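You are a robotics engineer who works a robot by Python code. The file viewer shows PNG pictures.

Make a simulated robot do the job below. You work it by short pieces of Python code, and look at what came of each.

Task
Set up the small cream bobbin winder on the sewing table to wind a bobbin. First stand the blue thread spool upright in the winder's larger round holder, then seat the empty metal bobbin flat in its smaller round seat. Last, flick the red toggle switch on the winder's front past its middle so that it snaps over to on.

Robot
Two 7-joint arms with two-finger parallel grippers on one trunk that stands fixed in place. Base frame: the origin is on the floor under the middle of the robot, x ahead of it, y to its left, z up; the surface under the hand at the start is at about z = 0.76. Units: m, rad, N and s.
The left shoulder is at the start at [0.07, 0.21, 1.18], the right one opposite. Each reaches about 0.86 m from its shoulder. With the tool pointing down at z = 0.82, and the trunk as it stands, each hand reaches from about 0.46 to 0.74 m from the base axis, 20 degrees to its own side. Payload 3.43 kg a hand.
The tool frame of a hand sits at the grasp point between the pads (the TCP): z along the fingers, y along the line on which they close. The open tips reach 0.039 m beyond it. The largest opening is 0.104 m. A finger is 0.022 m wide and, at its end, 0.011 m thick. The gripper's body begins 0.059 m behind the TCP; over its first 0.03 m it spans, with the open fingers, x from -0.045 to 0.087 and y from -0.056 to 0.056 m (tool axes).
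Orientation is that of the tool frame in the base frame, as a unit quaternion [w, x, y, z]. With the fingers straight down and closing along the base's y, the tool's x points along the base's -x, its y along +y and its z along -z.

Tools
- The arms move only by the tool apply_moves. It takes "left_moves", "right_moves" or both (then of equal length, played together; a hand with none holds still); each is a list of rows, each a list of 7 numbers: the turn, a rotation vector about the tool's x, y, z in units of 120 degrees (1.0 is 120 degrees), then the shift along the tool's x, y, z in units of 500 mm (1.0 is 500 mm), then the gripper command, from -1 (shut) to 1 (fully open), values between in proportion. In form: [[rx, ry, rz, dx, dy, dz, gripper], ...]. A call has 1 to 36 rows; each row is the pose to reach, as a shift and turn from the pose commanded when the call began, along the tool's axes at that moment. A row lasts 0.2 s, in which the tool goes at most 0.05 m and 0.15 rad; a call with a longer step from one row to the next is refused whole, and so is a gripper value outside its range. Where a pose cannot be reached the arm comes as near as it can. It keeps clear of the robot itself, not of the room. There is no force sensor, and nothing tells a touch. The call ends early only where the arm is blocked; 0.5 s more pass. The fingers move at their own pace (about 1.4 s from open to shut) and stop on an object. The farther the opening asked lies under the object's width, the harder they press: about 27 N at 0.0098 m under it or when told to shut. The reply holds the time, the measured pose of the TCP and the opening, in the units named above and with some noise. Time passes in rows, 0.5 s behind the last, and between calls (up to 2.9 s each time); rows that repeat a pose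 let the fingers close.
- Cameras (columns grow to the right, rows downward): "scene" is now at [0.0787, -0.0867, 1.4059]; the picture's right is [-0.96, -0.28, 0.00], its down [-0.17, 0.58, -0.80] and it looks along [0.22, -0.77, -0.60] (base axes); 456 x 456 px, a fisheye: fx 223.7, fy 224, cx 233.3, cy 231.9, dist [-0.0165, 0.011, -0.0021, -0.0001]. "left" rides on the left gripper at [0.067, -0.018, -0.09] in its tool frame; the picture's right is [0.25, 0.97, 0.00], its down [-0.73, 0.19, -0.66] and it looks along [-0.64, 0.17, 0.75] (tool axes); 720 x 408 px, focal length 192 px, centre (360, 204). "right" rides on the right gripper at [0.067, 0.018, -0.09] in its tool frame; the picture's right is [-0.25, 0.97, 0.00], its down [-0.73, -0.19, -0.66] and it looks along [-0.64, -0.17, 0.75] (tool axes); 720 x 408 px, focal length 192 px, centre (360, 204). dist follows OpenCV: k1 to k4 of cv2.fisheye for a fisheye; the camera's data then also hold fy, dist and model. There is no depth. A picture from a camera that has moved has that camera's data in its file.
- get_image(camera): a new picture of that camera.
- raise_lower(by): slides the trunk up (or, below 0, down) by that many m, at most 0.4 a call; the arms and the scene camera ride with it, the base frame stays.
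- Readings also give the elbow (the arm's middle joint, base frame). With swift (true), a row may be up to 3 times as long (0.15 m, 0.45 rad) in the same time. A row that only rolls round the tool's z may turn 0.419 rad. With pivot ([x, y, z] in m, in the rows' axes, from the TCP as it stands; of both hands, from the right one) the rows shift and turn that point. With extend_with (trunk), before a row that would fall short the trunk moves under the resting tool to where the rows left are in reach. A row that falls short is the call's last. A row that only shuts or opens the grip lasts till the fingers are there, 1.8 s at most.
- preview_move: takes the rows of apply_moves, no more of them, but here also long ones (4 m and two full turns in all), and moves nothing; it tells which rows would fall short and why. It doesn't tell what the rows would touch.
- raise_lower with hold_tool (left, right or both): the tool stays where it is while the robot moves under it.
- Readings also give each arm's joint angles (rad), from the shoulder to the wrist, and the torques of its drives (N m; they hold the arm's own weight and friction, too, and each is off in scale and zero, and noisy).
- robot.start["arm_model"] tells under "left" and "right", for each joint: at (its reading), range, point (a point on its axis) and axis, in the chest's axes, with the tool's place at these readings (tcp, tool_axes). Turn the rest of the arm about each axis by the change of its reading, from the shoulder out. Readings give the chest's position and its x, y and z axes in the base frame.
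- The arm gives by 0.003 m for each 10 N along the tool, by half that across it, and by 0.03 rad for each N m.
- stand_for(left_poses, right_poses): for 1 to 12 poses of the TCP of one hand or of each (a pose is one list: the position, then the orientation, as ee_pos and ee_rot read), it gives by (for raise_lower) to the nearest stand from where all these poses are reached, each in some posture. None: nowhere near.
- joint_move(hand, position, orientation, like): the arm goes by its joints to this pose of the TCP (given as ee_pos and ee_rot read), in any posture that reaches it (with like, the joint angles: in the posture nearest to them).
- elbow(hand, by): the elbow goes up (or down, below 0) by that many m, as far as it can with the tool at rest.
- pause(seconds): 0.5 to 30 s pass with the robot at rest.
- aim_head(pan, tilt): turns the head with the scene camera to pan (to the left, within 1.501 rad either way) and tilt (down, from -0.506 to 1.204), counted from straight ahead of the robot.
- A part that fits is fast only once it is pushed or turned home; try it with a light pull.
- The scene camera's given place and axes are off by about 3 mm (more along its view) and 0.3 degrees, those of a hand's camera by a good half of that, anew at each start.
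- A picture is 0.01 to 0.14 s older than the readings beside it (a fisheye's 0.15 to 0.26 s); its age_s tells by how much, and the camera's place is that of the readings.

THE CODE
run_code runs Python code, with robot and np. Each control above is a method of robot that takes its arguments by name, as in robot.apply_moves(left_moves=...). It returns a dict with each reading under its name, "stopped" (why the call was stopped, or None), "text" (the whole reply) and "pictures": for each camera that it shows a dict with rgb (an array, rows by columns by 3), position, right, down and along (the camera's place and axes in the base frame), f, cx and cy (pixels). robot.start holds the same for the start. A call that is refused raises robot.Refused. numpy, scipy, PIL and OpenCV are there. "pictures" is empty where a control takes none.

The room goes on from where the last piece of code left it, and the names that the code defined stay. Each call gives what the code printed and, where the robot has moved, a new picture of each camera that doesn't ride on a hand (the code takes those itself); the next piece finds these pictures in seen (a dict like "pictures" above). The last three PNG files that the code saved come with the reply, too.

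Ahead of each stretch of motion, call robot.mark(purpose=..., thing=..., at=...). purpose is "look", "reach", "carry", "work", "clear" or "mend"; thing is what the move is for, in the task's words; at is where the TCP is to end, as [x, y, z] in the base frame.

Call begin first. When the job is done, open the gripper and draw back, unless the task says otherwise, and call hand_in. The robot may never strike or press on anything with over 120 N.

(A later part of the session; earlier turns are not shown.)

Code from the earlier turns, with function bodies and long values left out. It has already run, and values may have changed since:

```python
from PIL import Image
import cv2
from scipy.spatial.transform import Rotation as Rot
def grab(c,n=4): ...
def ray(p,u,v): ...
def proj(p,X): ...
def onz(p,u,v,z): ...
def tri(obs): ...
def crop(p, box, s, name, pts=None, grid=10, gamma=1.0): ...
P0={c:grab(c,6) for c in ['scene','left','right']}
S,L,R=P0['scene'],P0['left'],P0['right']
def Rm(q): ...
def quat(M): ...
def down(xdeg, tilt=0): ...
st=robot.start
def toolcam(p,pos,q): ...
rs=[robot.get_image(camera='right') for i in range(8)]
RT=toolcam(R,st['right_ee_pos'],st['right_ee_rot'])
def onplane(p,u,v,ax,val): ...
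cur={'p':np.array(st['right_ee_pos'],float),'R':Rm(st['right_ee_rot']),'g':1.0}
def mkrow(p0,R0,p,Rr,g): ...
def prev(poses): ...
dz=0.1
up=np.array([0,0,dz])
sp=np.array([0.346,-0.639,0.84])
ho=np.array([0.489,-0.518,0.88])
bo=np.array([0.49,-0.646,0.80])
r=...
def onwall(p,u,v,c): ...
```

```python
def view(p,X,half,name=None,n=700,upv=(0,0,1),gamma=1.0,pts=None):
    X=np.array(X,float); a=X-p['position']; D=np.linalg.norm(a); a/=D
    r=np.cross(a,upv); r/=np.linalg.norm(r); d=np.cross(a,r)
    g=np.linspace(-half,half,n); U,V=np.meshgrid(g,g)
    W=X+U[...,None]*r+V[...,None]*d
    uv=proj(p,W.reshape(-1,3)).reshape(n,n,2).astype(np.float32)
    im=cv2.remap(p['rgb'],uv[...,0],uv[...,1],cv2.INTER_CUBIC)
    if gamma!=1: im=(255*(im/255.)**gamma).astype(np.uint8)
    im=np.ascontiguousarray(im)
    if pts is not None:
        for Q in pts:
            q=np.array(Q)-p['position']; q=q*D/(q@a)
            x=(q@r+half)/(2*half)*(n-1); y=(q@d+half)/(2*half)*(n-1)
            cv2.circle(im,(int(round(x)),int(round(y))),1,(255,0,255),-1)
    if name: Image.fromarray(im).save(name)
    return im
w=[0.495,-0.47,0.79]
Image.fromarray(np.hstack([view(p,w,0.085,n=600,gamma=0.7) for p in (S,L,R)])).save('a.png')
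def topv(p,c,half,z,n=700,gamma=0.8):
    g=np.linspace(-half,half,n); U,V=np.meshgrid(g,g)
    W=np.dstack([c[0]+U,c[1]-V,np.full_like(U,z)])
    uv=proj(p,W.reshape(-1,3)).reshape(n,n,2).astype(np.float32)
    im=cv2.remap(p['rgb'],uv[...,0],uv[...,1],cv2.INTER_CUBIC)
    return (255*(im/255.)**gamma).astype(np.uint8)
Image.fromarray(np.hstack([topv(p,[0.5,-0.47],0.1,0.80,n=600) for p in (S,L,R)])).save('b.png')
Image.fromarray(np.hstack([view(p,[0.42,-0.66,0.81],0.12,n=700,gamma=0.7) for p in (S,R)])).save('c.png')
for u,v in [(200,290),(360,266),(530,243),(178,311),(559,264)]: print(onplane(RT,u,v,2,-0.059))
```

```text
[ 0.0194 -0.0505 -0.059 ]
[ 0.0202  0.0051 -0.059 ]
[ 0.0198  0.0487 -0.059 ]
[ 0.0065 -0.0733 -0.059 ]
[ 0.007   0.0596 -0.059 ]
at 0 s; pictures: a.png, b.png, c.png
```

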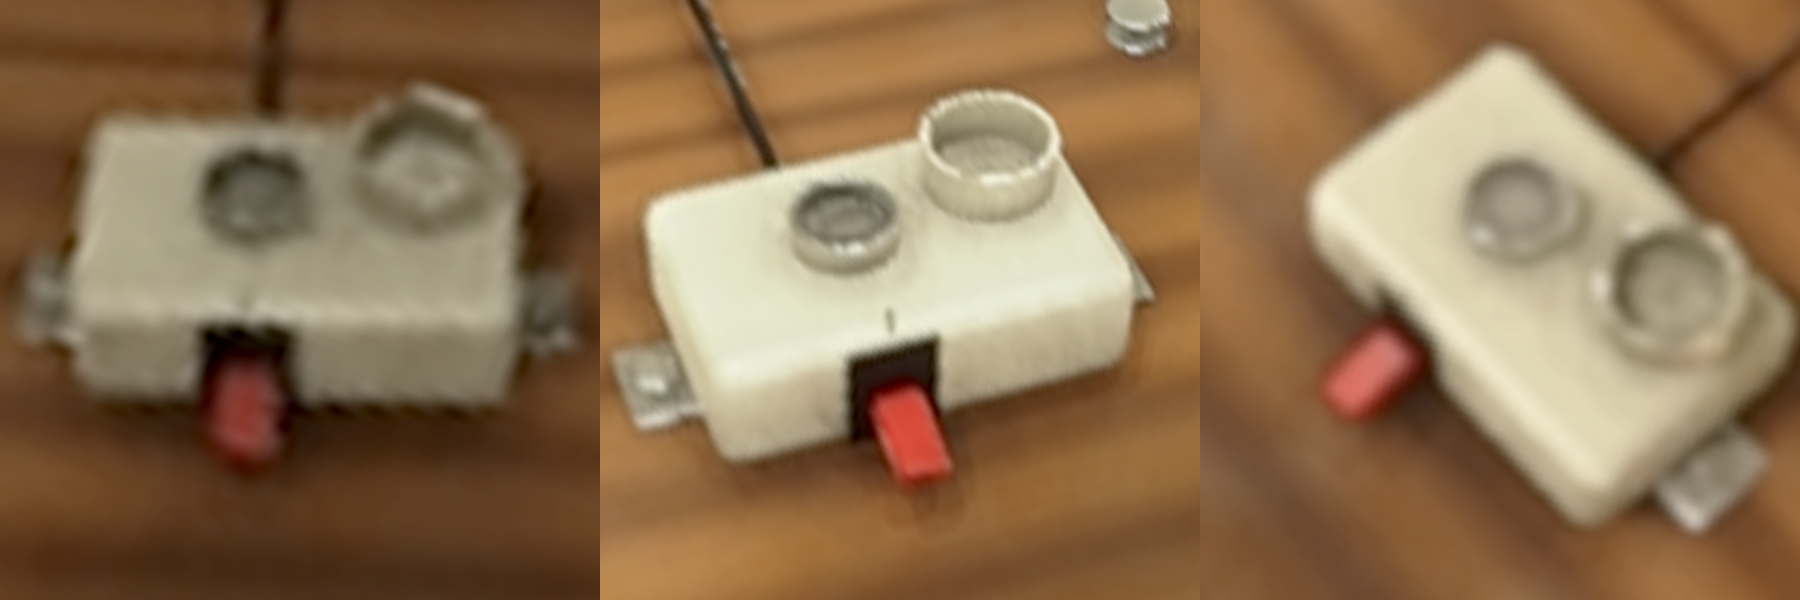

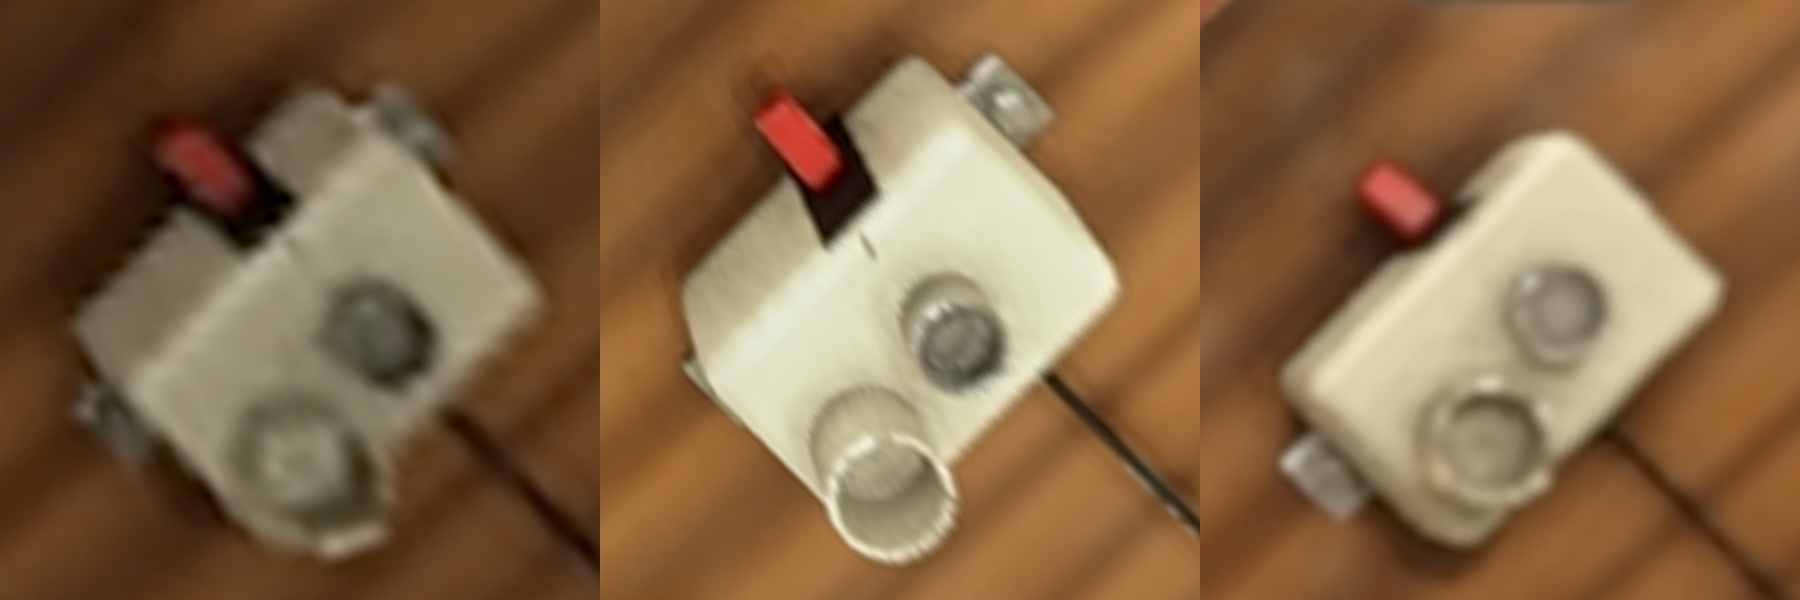

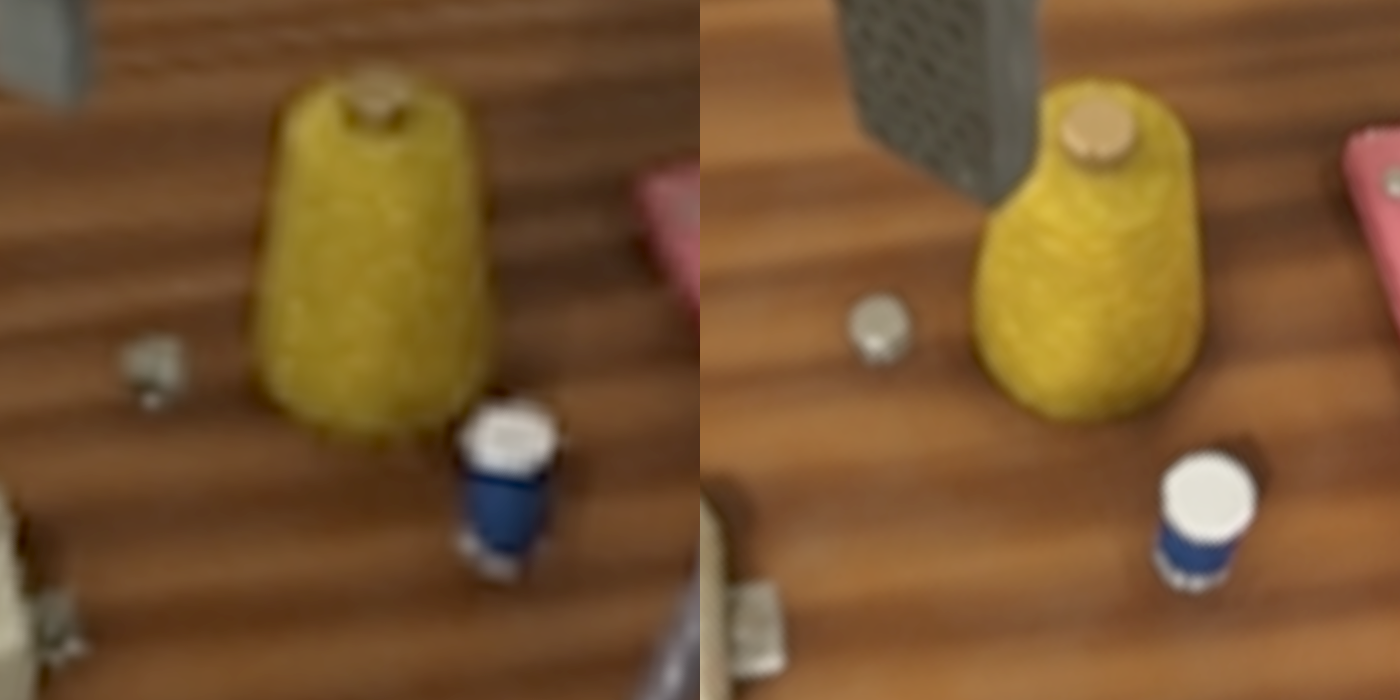

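```python
from scipy.spatial.transform import Slerp
log=[]
def show(r):
    print({k:r[k] for k in ['stopped','clock','right_ee_pos','right_ee_rot','right_gripper_width','right_joint angles','right_joint torques','right_elbow','chest position'] if k in r})
def gcmd(w): return float(np.clip(2*w/0.104-1,-1,1))
def mkpath(wps,vmax=0.045,wmax=0.14,ease=True,n=None):
    # wps: list of (pos, Rmat, g); a rounded path through them from cur
    P=[cur['p']]+[np.array(w[0],float) for w in wps]; Rs=[cur['R']]+[w[1] for w in wps]; G=[cur['g']]+[w[2] for w in wps]
    c=[0]
    for i in range(1,len(P)):
        c.append(c[-1]+max(np.linalg.norm(P[i]-P[i-1])/vmax,Rot.from_matrix(Rs[i-1].T@Rs[i]).magnitude()/wmax,1e-3))
    c=np.array(c); T=c[-1]
    if ease:
        N=n or int(np.ceil(T+1.2))
        v=np.ones(N)
        if N>=3: v[0]=0.6; v[-1]=0.35; v[-2]=0.8
        s=np.cumsum(v)/v.sum()*T
    else:
        N=n or int(np.ceil(T)); s=np.arange(1,N+1)/N*T
    s=np.minimum(s,T)
    sl=Slerp(c,Rot.from_matrix(Rs))
    return [(np.array([np.interp(t,c,[p[k] for p in P]) for k in range(3)]),sl(t).as_matrix(),float(np.interp(t,c,G))) for t in s]
def run(path,dry=False,**kw):
    rows=[mkrow(cur['p'],cur['R'],p,Rr,g) for p,Rr,g in path]
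    if dry:
        r=robot.preview_move(right_moves=rows); print(len(rows),r['text']); return r
    r=robot.apply_moves(right_moves=rows,**kw)
    cur['p'],cur['R'],cur['g']=path[-1][0].copy(),path[-1][1].copy(),path[-1][2]
    log.append(r); show(r)
    if r['stopped'] or 'short' in r['text']: print(r['text'])
    print('cmd',cur['p'],'err',np.array(r['right_ee_pos'])-cur['p'],Rot.from_matrix(Rm(r['right_ee_rot'])@cur['R'].T).as_rotvec())
    return r
robot.mark(purpose='reach',thing='blue thread spool',at=[0.345,-0.639,0.90])
r=robot.raise_lower(by=-0.1); show(r); print(r['text'])
P1={c:grab(c,5) for c in ['scene','left','right']}
cur['p']=np.array(r['right_ee_pos']);cur['R']=down(180)
Image.fromarray(np.hstack([view(P1[c],w,0.085,n=600,gamma=0.7) for c in P1])).save('a.png')
Image.fromarray(P1['right']['rgb']).resize((1440,816),Image.BICUBIC).save('b.png')
```

```text
{'stopped': None, 'clock': 1.8, 'right_ee_pos': [0.363, -0.4978, 1.0125], 'right_ee_rot': [0.0, 0.0, 1.0, 0.001], 'right_gripper_width': 0.1041, 'right_joint angles': [-0.089, 2.253, 0.058, 1.831, -1.311, 0.635, 1.969], 'right_joint torques': [7.53, 15.58, 5.57, -1.77, 0.33, -0.05, 0.0], 'right_elbow': [0.1185, -0.4861, 1.3028], 'chest position': [0.0021, -0.0016, 1.082]}
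clock: 1.8
left_ee_pos: [0.3715, -0.0633, 1.0257]
left_ee_rot: [0.0, 0.0, 1.0, 0.0]
left_gripper_width: 0.1044
left_joint angles: [2.197, -0.009, -1.506, 1.812, -1.456, 0.618, -2.834]
left_joint torques: [14.14, 3.94, 5.4, -4.53, 0.22, -0.08, 0.16]
left_elbow: [0.354, 0.1758, 1.289]
right_ee_pos: [0.363, -0.4978, 1.0125]
right_ee_rot: [0.0, 0.0, 1.0, 0.001]
right_gripper_width: 0.1041
right_joint angles: [-0.089, 2.253, 0.058, 1.831, -1.311, 0.635, 1.969]
right_joint torques: [7.53, 15.58, 5.57, -1.77, 0.33, -0.05, 0.0]
right_elbow: [0.1185, -0.4861, 1.3028]
trunk travel left (down, up): [-0.575, 0.365]
chest position: [0.0021, -0.0016, 1.082]
chest axes: [[1.0, 0.0, -0.0026], [0.0, 1.0, 0.0021], [0.0026, -0.0021, 1.0]]
head pan, tilt: [-1.286, 0.641]
at 2 s; pictures: scene, a.png, b.png
```

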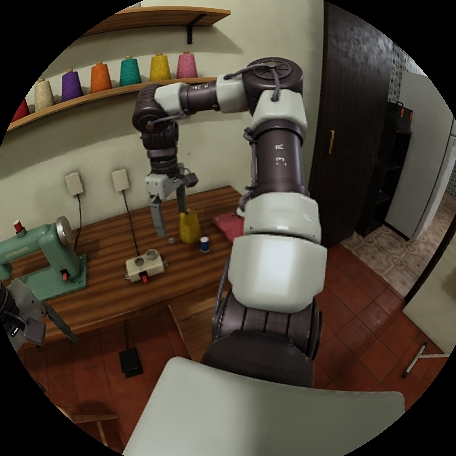

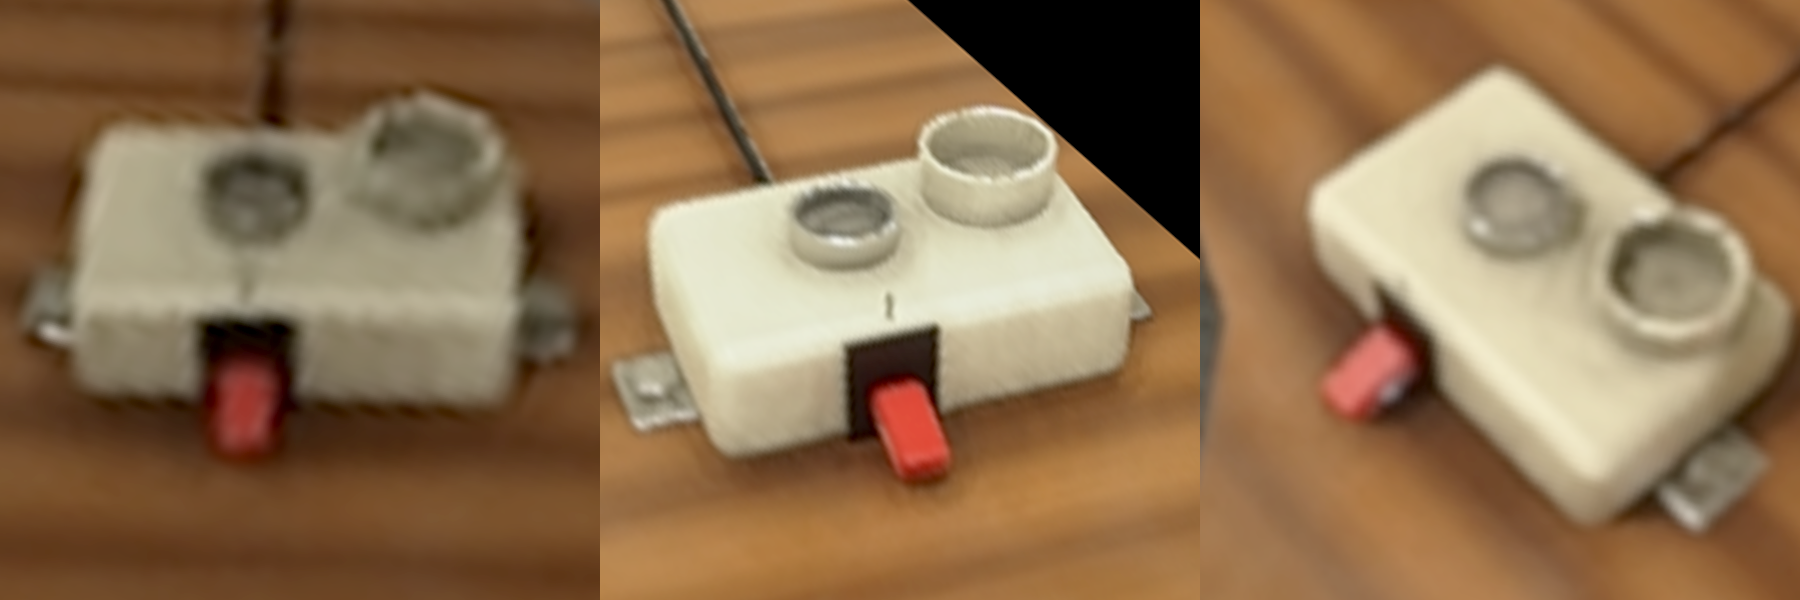

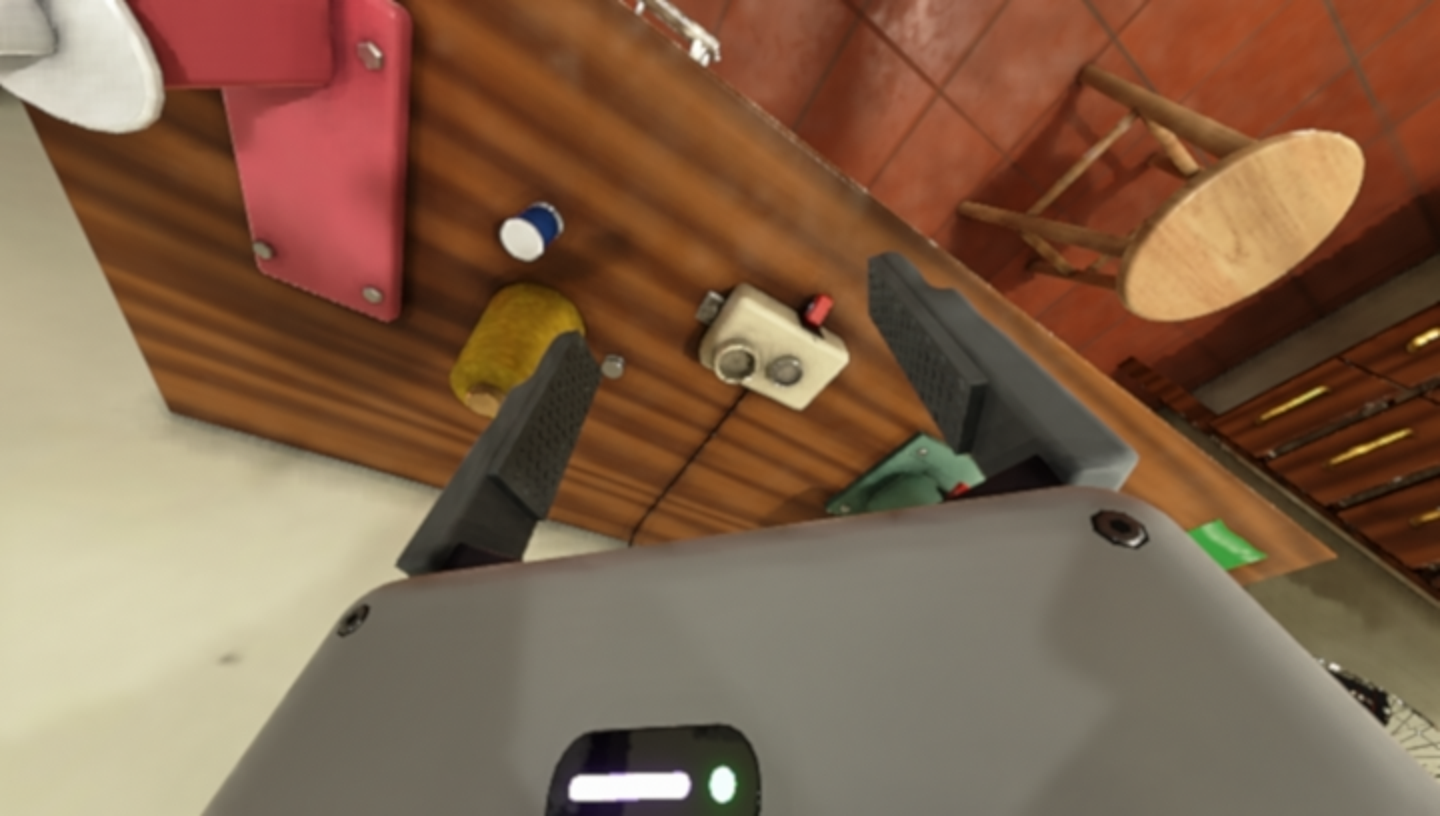

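```python
cur['p']=np.array([0.3632,-0.4984,1.0127])
r=run(mkpath([([0.347,-0.625,0.93],down(180),gcmd(0.068)),([0.345,-0.639,0.895],down(180),gcmd(0.06))]))
P2={c:grab(c,6) for c in ['scene','right']}
Image.fromarray(P2['right']['rgb']).resize((1440,816),Image.BICUBIC).save('b.png')
Image.fromarray(np.hstack([view(P2['right'],w,0.07,n=700,gamma=0.7),view(P2['right'],[0.346,-0.639,0.80],0.05,n=700,gamma=0.7)])).save('a.png')
```

```text
{'stopped': None, 'clock': 4.2, 'right_ee_pos': [0.3446, -0.6378, 0.8947], 'right_ee_rot': [0.0, -0.001, 1.0, 0.002], 'right_gripper_width': 0.06, 'right_joint angles': [-0.251, 2.07, -0.232, 1.454, -1.11, 0.538, 1.587], 'right_joint torques': [8.24, 21.22, 5.38, -1.58, 0.09, 0.04, 0.06], 'right_elbow': [0.1382, -0.5247, 1.233], 'chest position': [0.0035, -0.002, 1.0802]}
cmd [ 0.345 -0.639  0.895] err [-0.0004  0.0012 -0.0003] [ 0.004 -0.     0.002]
at 4 s; pictures: scene, b.png, a.png
```

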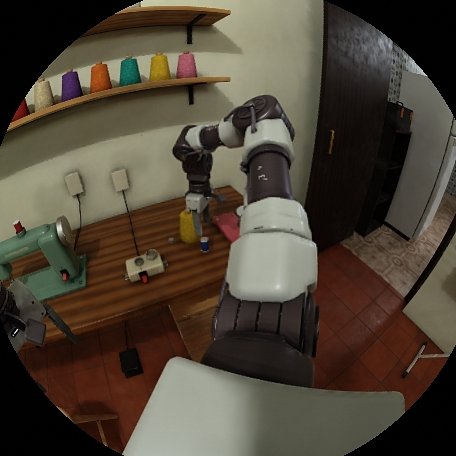

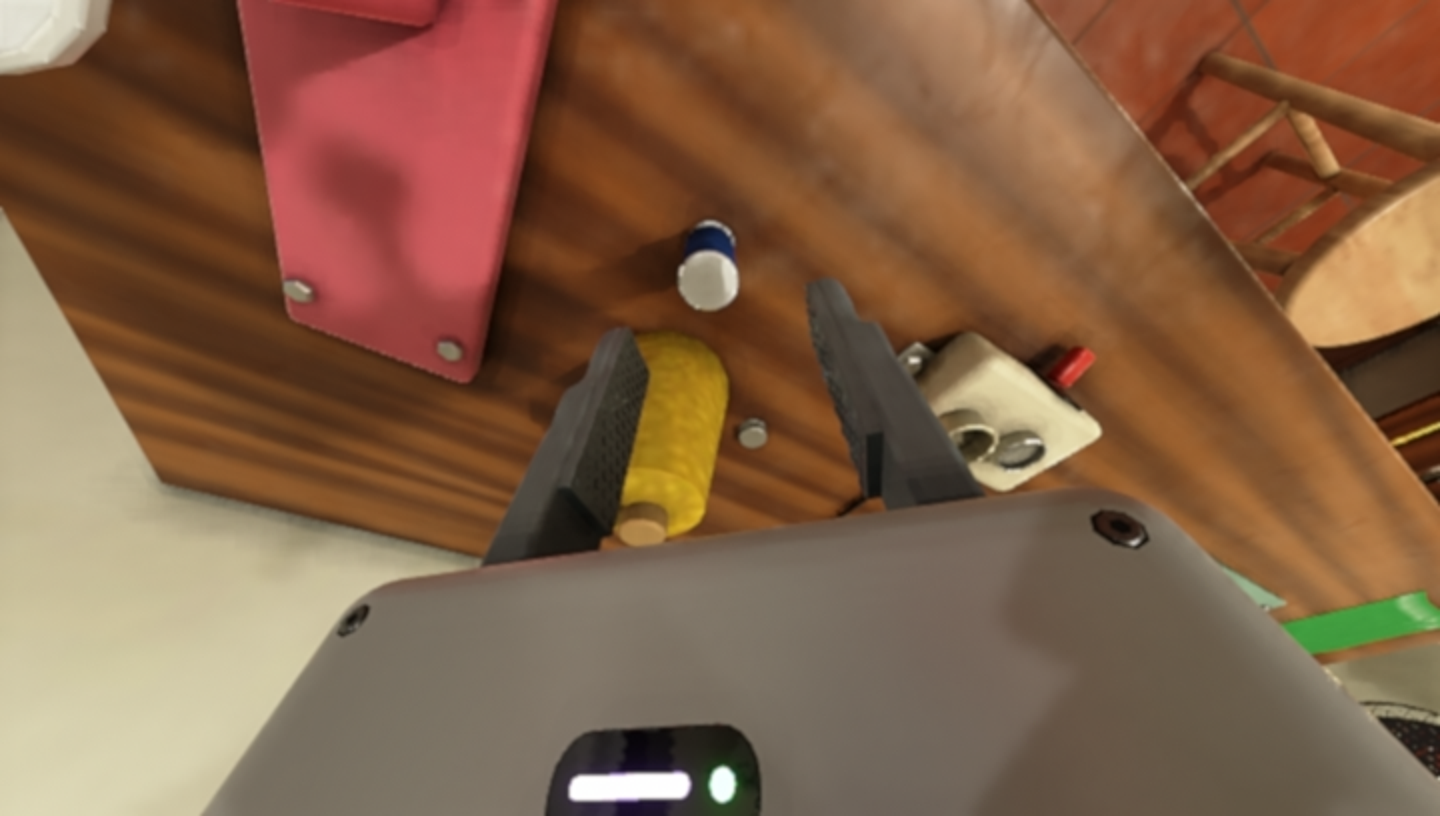

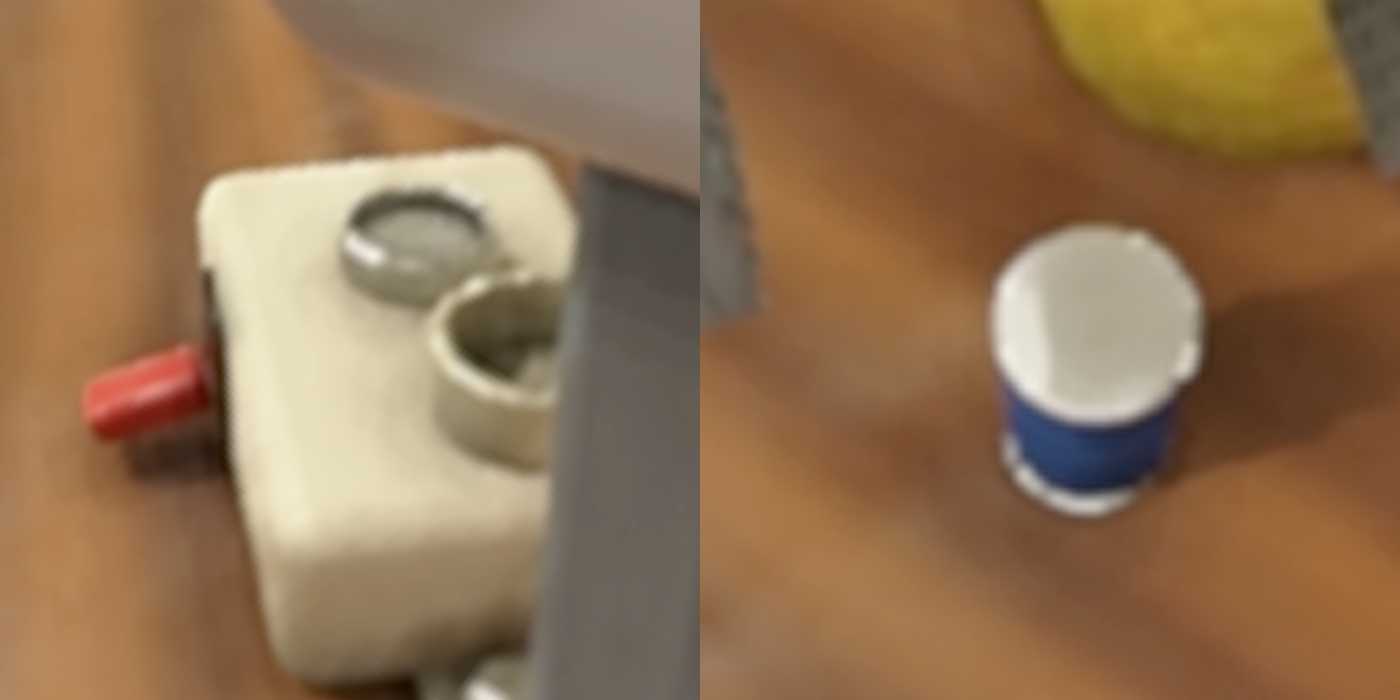

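```python
from scipy.ndimage import map_coordinates
from scipy.optimize import least_squares
def circ(c,r,n=48,a0=0,a1=360):
    a=np.radians(np.linspace(a0,a1,n,endpoint=(a1-a0<360))); return np.c_[c[0]+r*np.cos(a),c[1]+r*np.sin(a),np.full(n,c[2])]
def edges(p,c,r,chan,sign,span=3,n=48,a0=0,a1=360):
    im=chan(p['rgb'].astype(float)); uv=proj(p,circ(c,r,n,a0,a1)); uv2=proj(p,circ(c,r*1.05,n,a0,a1))
    out=[]
    for a,b in zip(uv,uv2):
        d=(b-a)/np.linalg.norm(b-a); t=np.arange(-span,span+.01,0.1)
        v=map_coordinates(im,[a[1]+t*d[1],a[0]+t*d[0]],order=3)
        g=sign*np.gradient(v); i=np.argmax(g)
        if 0<i<len(t)-1: out.append(a+t[i]*d)
    return np.array(out)
def fitc(obs,x0,fixz=None,fixr=None):
    def res(x):
        z=x[2] if fixz is None else fixz; rr=x[3] if fixr is None else fixr
        o=[]
        for p,E in obs:
            Q=np.array([onz(p,u,v,z) for u,v in E]); D=np.linalg.norm(np.array([x[0],x[1],z])-p['position'])
            o.append((np.hypot(Q[:,0]-x[0],Q[:,1]-x[1])-rr)*p['f']/D)
        return np.concatenate(o)
    s=least_squares(res,x0,loss='soft_l1',f_scale=0.3,x_scale=1e-3)
    x=s.x.copy()
    if fixz is not None:x[2]=fixz
    if fixr is not None:x[3]=fixr
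    return x,float(np.sqrt(np.mean(s.fun**2)))
H=0.5
def fixpp(p):
    if p.get('model')!='fisheye' and p['cx']==360.0: p['cx']=359.5;p['cy']=203.5
    return p
for PP in (P0,P1,P2):
    for p in PP.values(): fixpp(p)
_grab=grab
def grab(c,n=5): return fixpp(_grab(c,n))
Rs=[P0['right'],P1['right'],P2['right']]
x=np.array([0.3458,-0.639,0.82,0.0145])
X,e=tri([(Rs[0],281.3,101.4),(Rs[1],260.5,119),(Rs[2],353.8,140)]);print(X,e)
x[:3]=X
for it in range(3):
    obs=[(p,edges(p,x[:3],x[3],lambda a:a[...,1],-1)) for p in Rs]
    x,e=fitc(obs,x);print(x,e)
for o in obs: print(fitc([o],x,fixz=x[2]))
spool=x.copy()
ims=[view(p,[x[0],x[1],0.80],0.04,n=600,gamma=0.7,pts=np.vstack([circ(x[:3],x[3]),circ([x[0],x[1],0.765],x[3])])) for p in Rs]
Image.fromarray(np.hstack(ims)).save('a.png')
crop(P2['right'],(270,130,470,270),7,'b.png',gamma=0.6)
```

```text
[ 0.3479 -0.646   0.8036] [0.0008, 0.0003, 0.0008]
[ 0.3483 -0.6461  0.8033  0.015 ] 0.3519061255923052
[ 0.3483 -0.6461  0.8033  0.015 ] 0.34437508034647357
[ 0.3483 -0.6461  0.8033  0.015 ] 0.3456939618940185
(array([ 0.3486, -0.6468,  0.8033,  0.0152]), 0.1189246820070232)
(array([ 0.3491, -0.6464,  0.8033,  0.0151]), 0.13472768809202323)
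(array([ 0.3479, -0.6458,  0.8033,  0.015 ]), 0.19000127009150616)
at 4 s; pictures: a.png, b.png
```

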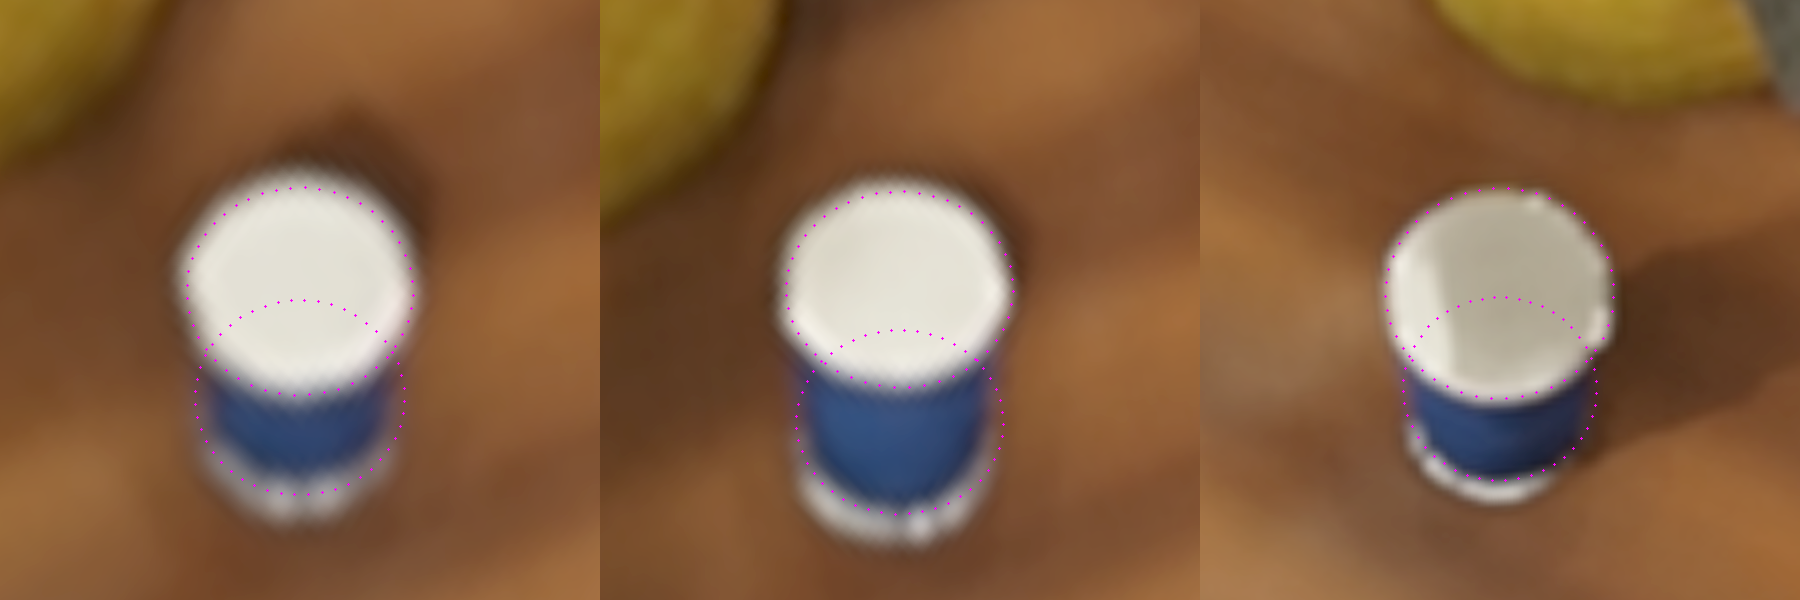

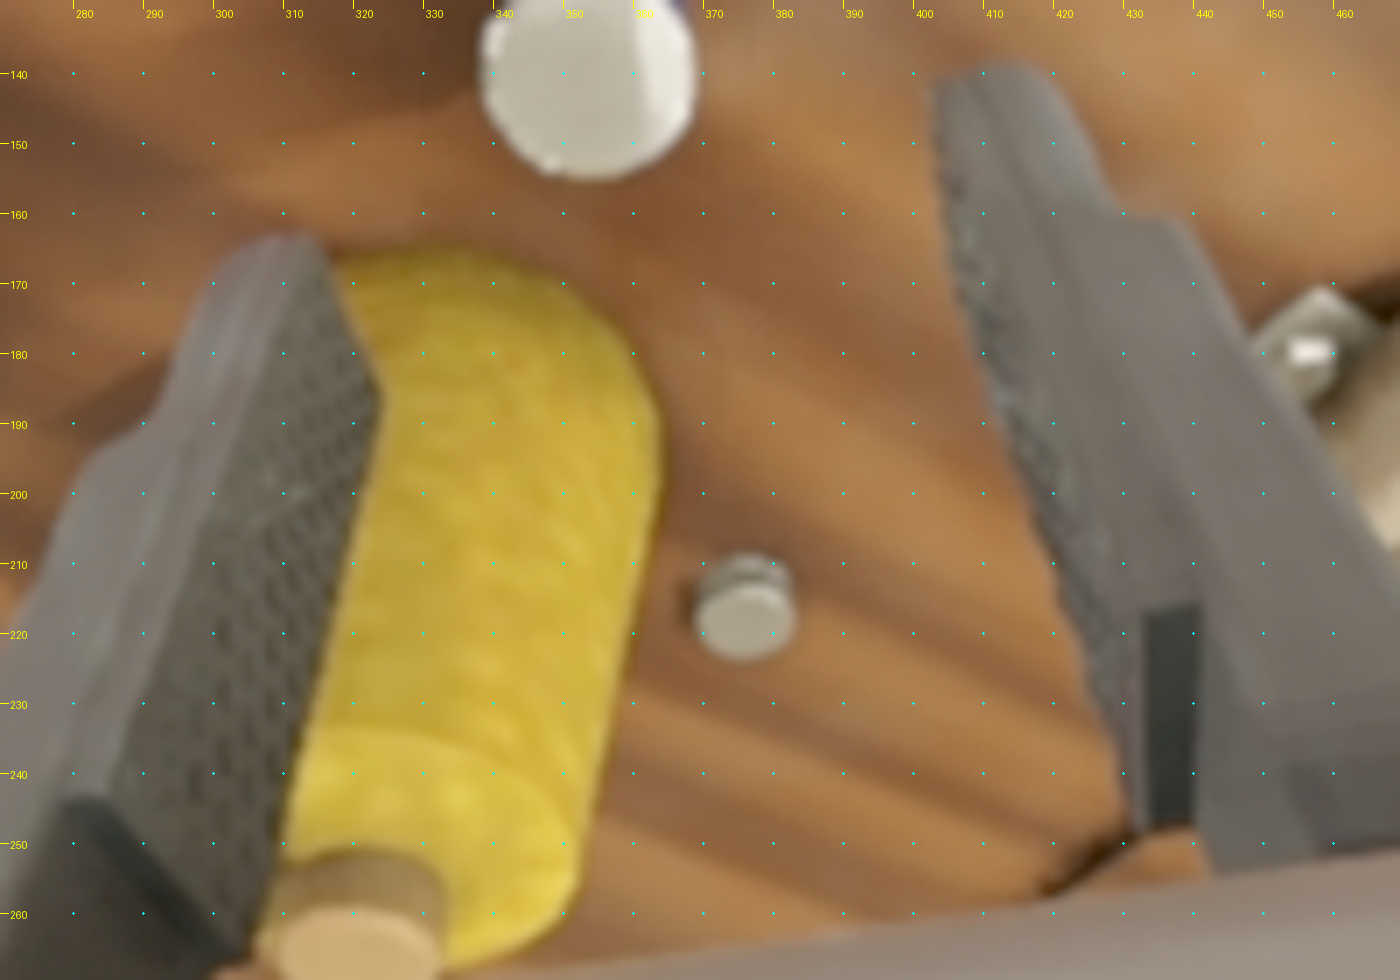

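```python
R2=P2['right']
def tcam(p):
    # camera in tool axes is fixed; recover tool pose from camera data
    C=np.array([p['right'],p['down'],p['along']]).T
    Ct=np.array([[-0.2538,0.9673,0],[-0.7292,-0.1913,-0.657],[-0.6355,-0.1667,0.7539]]).T
    M=C@np.linalg.inv(Ct); return p['position']-M@np.array([0.067,0.018,-0.09]),M
for p in Rs: print(tcam(p)[0],Rot.from_matrix(tcam(p)[1]@down(180).T).as_rotvec())
for u,v in [(314.5,163),(324.5,186.5),(285.5,244)]: print(onplane(RT,u+.5,v+.5,1,-0.030))
for u,v in [(402,141),(432.5,217)]: print(onplane(RT,u+.5,v+.5,1,0.030), onplane(RT,u+.5,v+.5,0,0.012))
for p in Rs:
    a=np.degrees(np.arctan2(*(p['position'][:2]-spool[:2])[::-1]))
    E=edges(p,[spool[0],spool[1],0.757],0.015,lambda a:a[...,2],-1,span=1.5,n=12,a0=a-40,a1=a+40)
    s=least_squares(lambda z:[np.hypot(*(onz(p,u,v,z[0])[:2]-spool[:2]))-0.015 for u,v in E],[0.757],x_scale=1e-3);print('bottom',s.x)
print('bobbin',tri([(Rs[0],314.4,160.4),(Rs[1],305.7,183.5),(Rs[2],376,218.3)]))
crop(Rs[1],(290,135,430,210),10,'a.png')
crop(Rs[2],(440,160,560,250),11,'b.png')
crop(P1['left'],(0,20,200,170),7,'c.png')
```

```text
[ 0.3628 -0.4993  1.1114] [ 0.0004 -0.002   0.0019]
[ 0.3629 -0.498   1.012 ] [ 0.0021 -0.001  -0.    ]
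[ 0.3425 -0.6393  0.8941] [0.0044 0.0004 0.004 ]
[ 0.0106 -0.03    0.0319]
[-0.0091 -0.03    0.0301]
[ 0.0109 -0.03   -0.0381]
[0.0168 0.03   0.0199] [0.012  0.0312 0.0301]
[ 0.0163  0.03   -0.042 ] [ 0.012   0.031  -0.0382]
bottom [0.7567]
bottom [0.7558]
bottom [0.7532]
bobbin (array([ 0.495 , -0.6502,  0.7673]), [0.0001, 0.0005, 0.0004])
at 4 s; pictures: a.png, b.png, c.png
```

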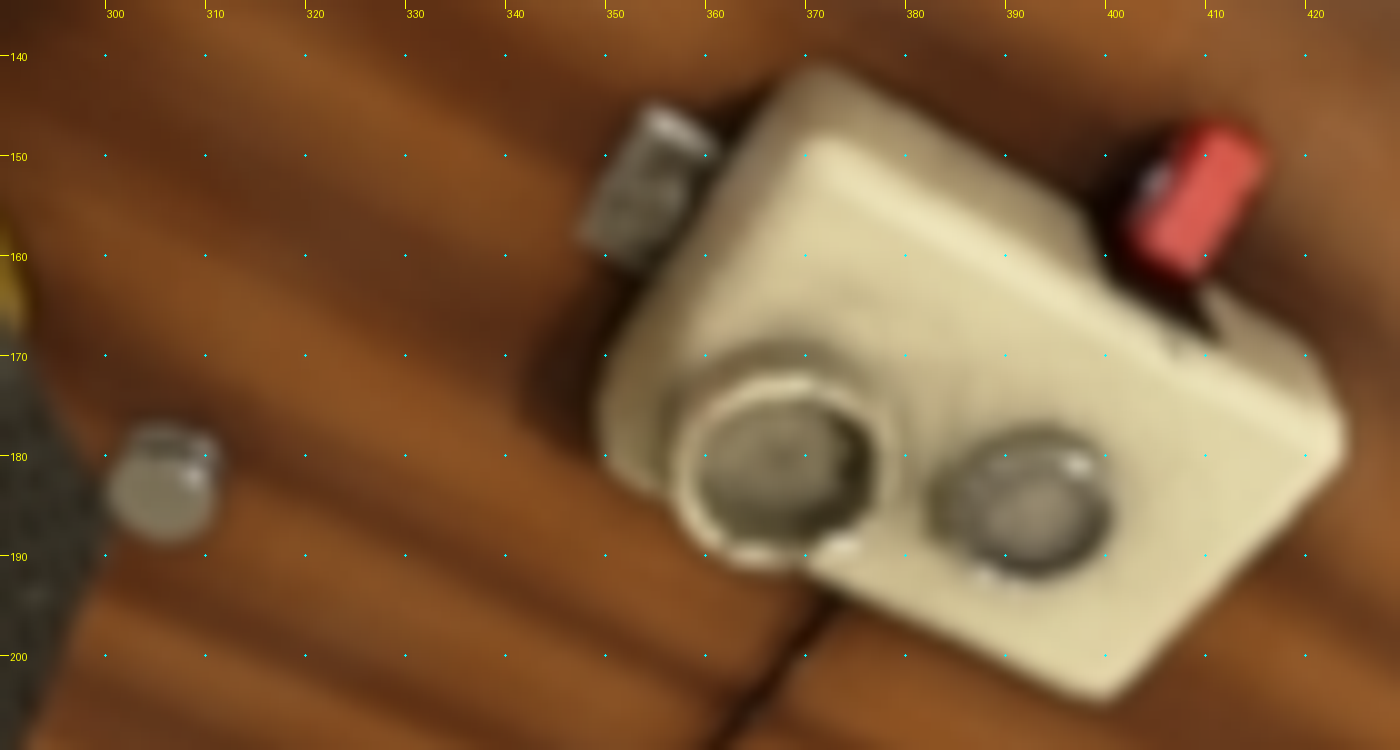

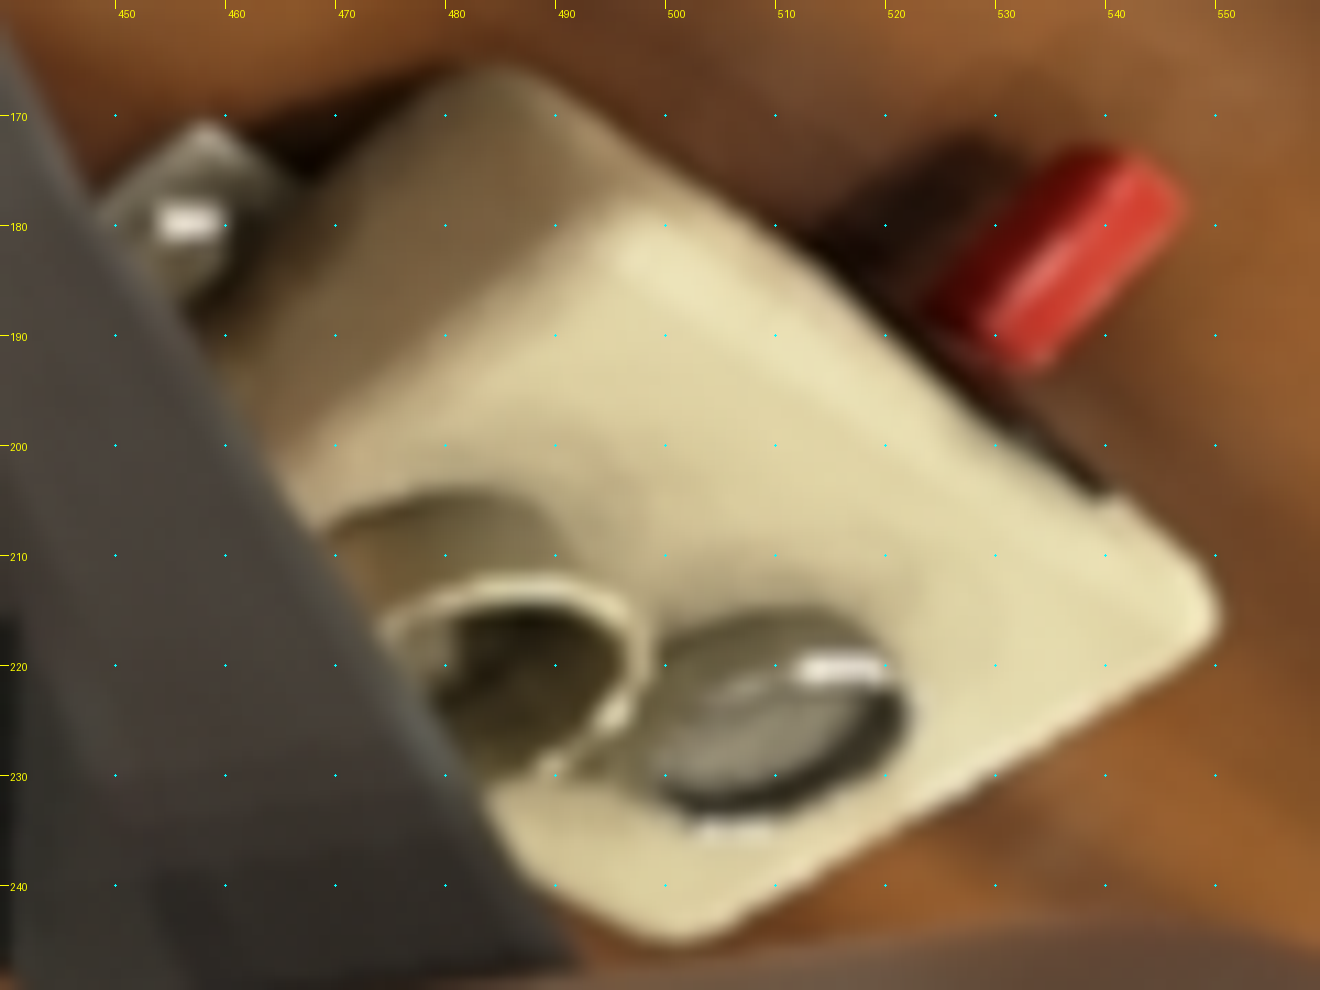

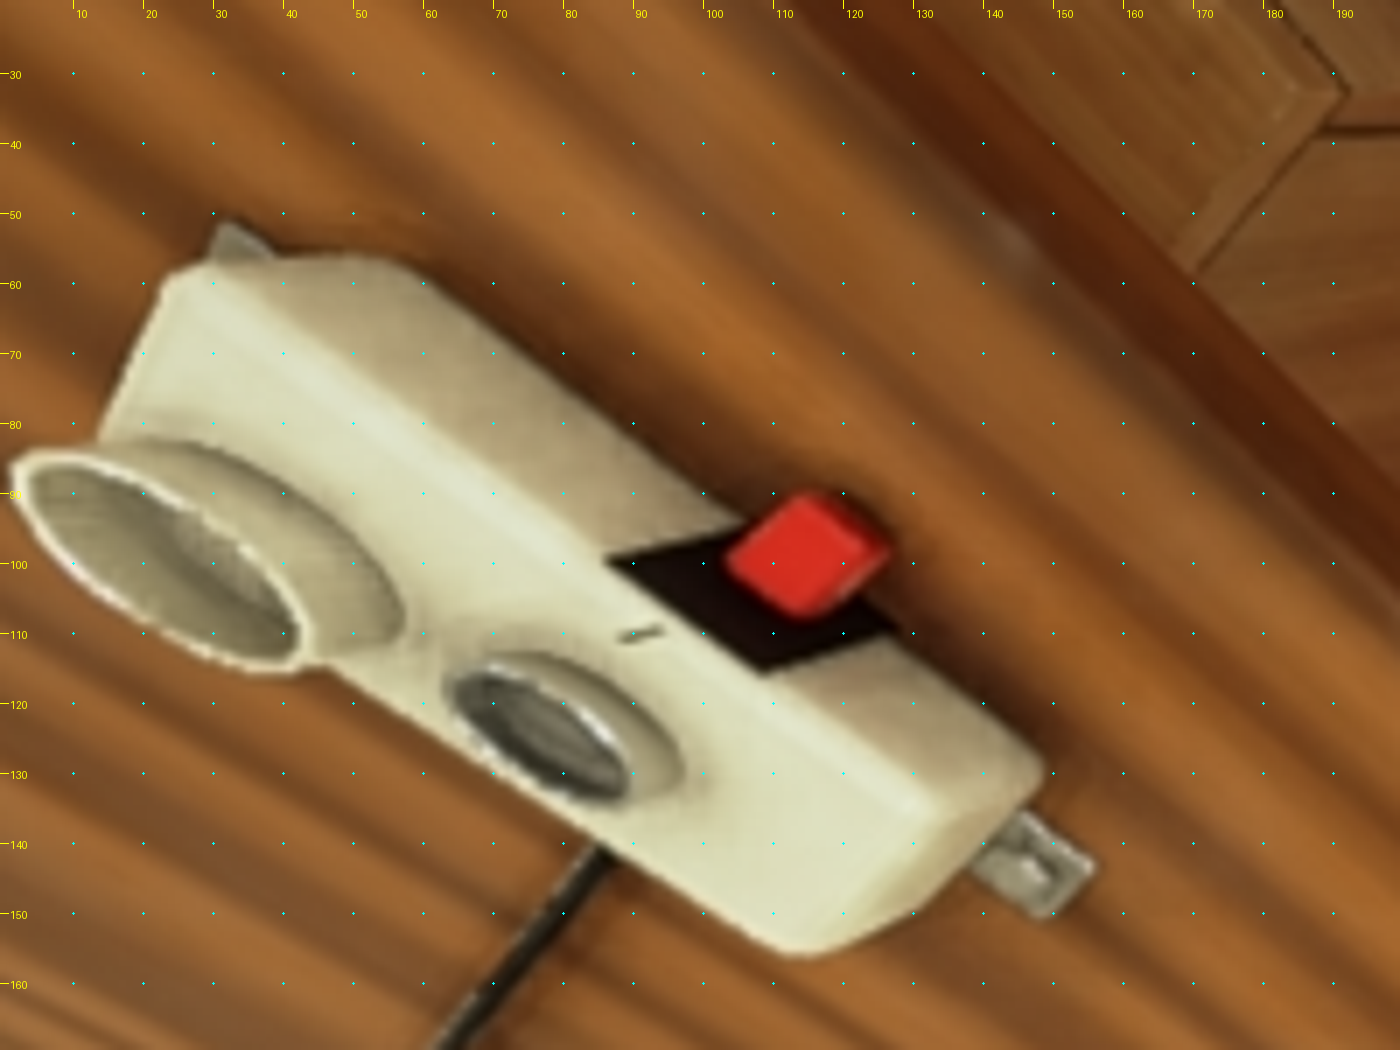

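```python
for i in range(6):
    p=robot.get_image(camera='right')['pictures']['right']; a,M=tcam(p); print(p['position'],a,Rot.from_matrix(M@down(180).T).as_rotvec())
for i in range(3):
    r=robot.pause(seconds=0.5); p=robot.get_image(camera='right')['pictures']['right']; a,M=tcam(p); print(r['clock'],r['right_ee_pos'],r['right_ee_rot'],a,Rot.from_matrix(M@down(180).T).as_rotvec())
g=lambda a:a.mean(2)
X,e=tri([(Rs[0],366,155.7),(Rs[1],367.2,181.7),(P0['left'],96.2,85.5),(P1['left'],22.5,100)]);print(X,e)
x=np.r_[X,0.0175]
def ridge(p,c,r,span=2,n=48,a0=0,a1=360):
    im=p['rgb'].astype(float).mean(2); uv=proj(p,circ(c,r,n,a0,a1)); uv2=proj(p,circ(c,r*1.05,n,a0,a1)); out=[]
    for a,b in zip(uv,uv2):
        d=(b-a)/np.linalg.norm(b-a); t=np.arange(-span,span+.01,0.1)
        v=map_coordinates(im,[a[1]+t*d[1],a[0]+t*d[0]],order=3); i=np.argmax(v)
        if 0<i<len(t)-1: out.append(a+t[i]*d)
    return np.array(out)
x[3]=0.019
for it in range(3):
    obs=[(p,ridge(p,x[:3],x[3])) for p in (Rs[0],Rs[1],P0['left'],P1['left'])]+[(Rs[2],ridge(Rs[2],x[:3],x[3],a0=30,a1=220))]
    x,e=fitc(obs,x);print(x,e)
holder=x.copy()
for o in obs: print(fitc([o],x,fixz=x[2]))
print('right only',fitc([obs[0],obs[1],obs[4]],x))
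print('seat',tri([(Rs[0],387,159.5),(Rs[1],392.5,185.7),(Rs[2],510,227.3)]),tri([(Rs[0],387,159.5),(Rs[1],392.5,185.7),(Rs[2],510,227.3),(P0['left'],134,106.3),(P1['left'],76,124.3)]))
```

```text
[ 0.2755 -0.622   0.9842] [ 0.3425 -0.6393  0.8941] [0.0044 0.0004 0.004 ]
[ 0.2755 -0.622   0.9842] [ 0.3425 -0.6393  0.8941] [0.0044 0.0004 0.004 ]
[ 0.2755 -0.622   0.9842] [ 0.3425 -0.6393  0.8941] [0.0044 0.0004 0.004 ]
[ 0.2755 -0.622   0.9842] [ 0.3425 -0.6393  0.8941] [0.0044 0.0004 0.004 ]
[ 0.2755 -0.622   0.9842] [ 0.3425 -0.6393  0.8941] [0.0044 0.0004 0.004 ]
[ 0.2755 -0.622   0.9842] [ 0.3425 -0.6393  0.8941] [0.0044 0.0004 0.004 ]
4.7 [0.3446, -0.6379, 0.8945] [0.0, -0.001, 1.0, 0.002] [ 0.3426 -0.6394  0.8939] [0.0049 0.0012 0.0037]
5.2 [0.3446, -0.6379, 0.8945] [0.0, -0.001, 1.0, 0.002] [ 0.3426 -0.6394  0.8939] [0.0048 0.0013 0.0037]
5.7 [0.3446, -0.6379, 0.8945] [0.0, -0.001, 1.0, 0.002] [ 0.3426 -0.6394  0.8939] [0.0048 0.0013 0.0037]
[ 0.489  -0.5165  0.8179] [0.0007, 0.0005, 0.0003, 0.0002]
[ 0.4897 -0.5152  0.8172  0.019 ] 0.5389154811571943
[ 0.4898 -0.5152  0.8172  0.019 ] 0.5560067070474483
[ 0.4898 -0.5152  0.8172  0.019 ] 0.5563783906433394
(array([ 0.4911, -0.5143,  0.8172,  0.0188]), 0.2958781362943794)
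(array([ 0.4912, -0.5141,  0.8172,  0.0191]), 0.31175360232067867)
(array([ 0.4895, -0.5162,  0.8172,  0.0189]), 0.11449419941160663)
(array([ 0.4895, -0.5162,  0.8172,  0.0189]), 0.13898562320418392)
(array([ 0.4883, -0.5154,  0.8172,  0.0187]), 0.3903930227859365)
right only (array([ 0.4926, -0.5141,  0.8143,  0.0194]), 0.3985546866741742)
seat (array([ 0.5139, -0.4735,  0.8115]), [0.0005, 0.0004, 0.0004]) (array([ 0.5137, -0.4737,  0.8121]), [0.0003, 0.0004, 0.0007, 0.0005, 0.0006])
at 6 s; pictures: scene
```

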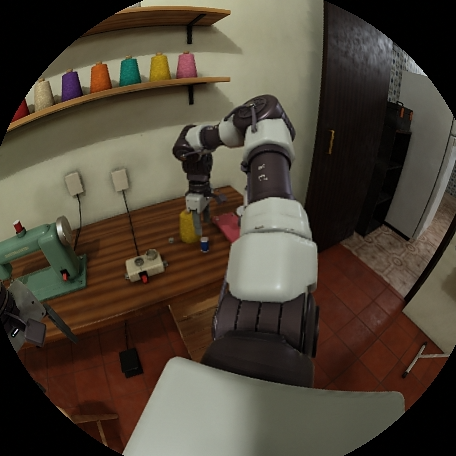

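```python
cone,e=tri([(Rs[0],265.8,166.7),(Rs[2],321,265.3)]);print('cone',cone,e)
robot.mark(purpose='reach',thing='blue thread spool',at=[0.3495,-0.6458,0.808])
g=np.array([0.3495,-0.6458,0.808])
path=mkpath([(g+[0,0,0.045],down(180),gcmd(0.055)),(g,down(180),gcmd(0.05))],vmax=0.035)
path+=[(g,down(180),gcmd(0.018))]
r=run(path)
P3={c:grab(c,6) for c in ['right']}
Image.fromarray(P3['right']['rgb']).resize((1440,816),Image.BICUBIC).save('b.png')
crop(P3['right'],(290,120,450,280),7,'a.png',gamma=0.6)
```

```text
cone [ 0.4321 -0.7014  0.8804] [0.0002, 0.0002]
{'stopped': None, 'clock': 7.7, 'right_ee_pos': [0.3491, -0.6446, 0.8092], 'right_ee_rot': [-0.002, -0.001, 1.0, 0.0], 'right_gripper_width': 0.0263, 'right_joint angles': [-0.483, 1.957, -0.133, 1.415, -0.974, 0.431, 1.618], 'right_joint torques': [8.81, 20.12, 5.25, -1.21, 0.19, 0.0, 0.04], 'right_elbow': [0.1573, -0.5382, 1.181], 'chest position': [0.0037, -0.0022, 1.0802]}
cmd [ 0.3495 -0.6458  0.808 ] err [-0.0004  0.0012  0.0012] [0.    0.004 0.002]
at 8 s; pictures: scene, b.png, a.png
```

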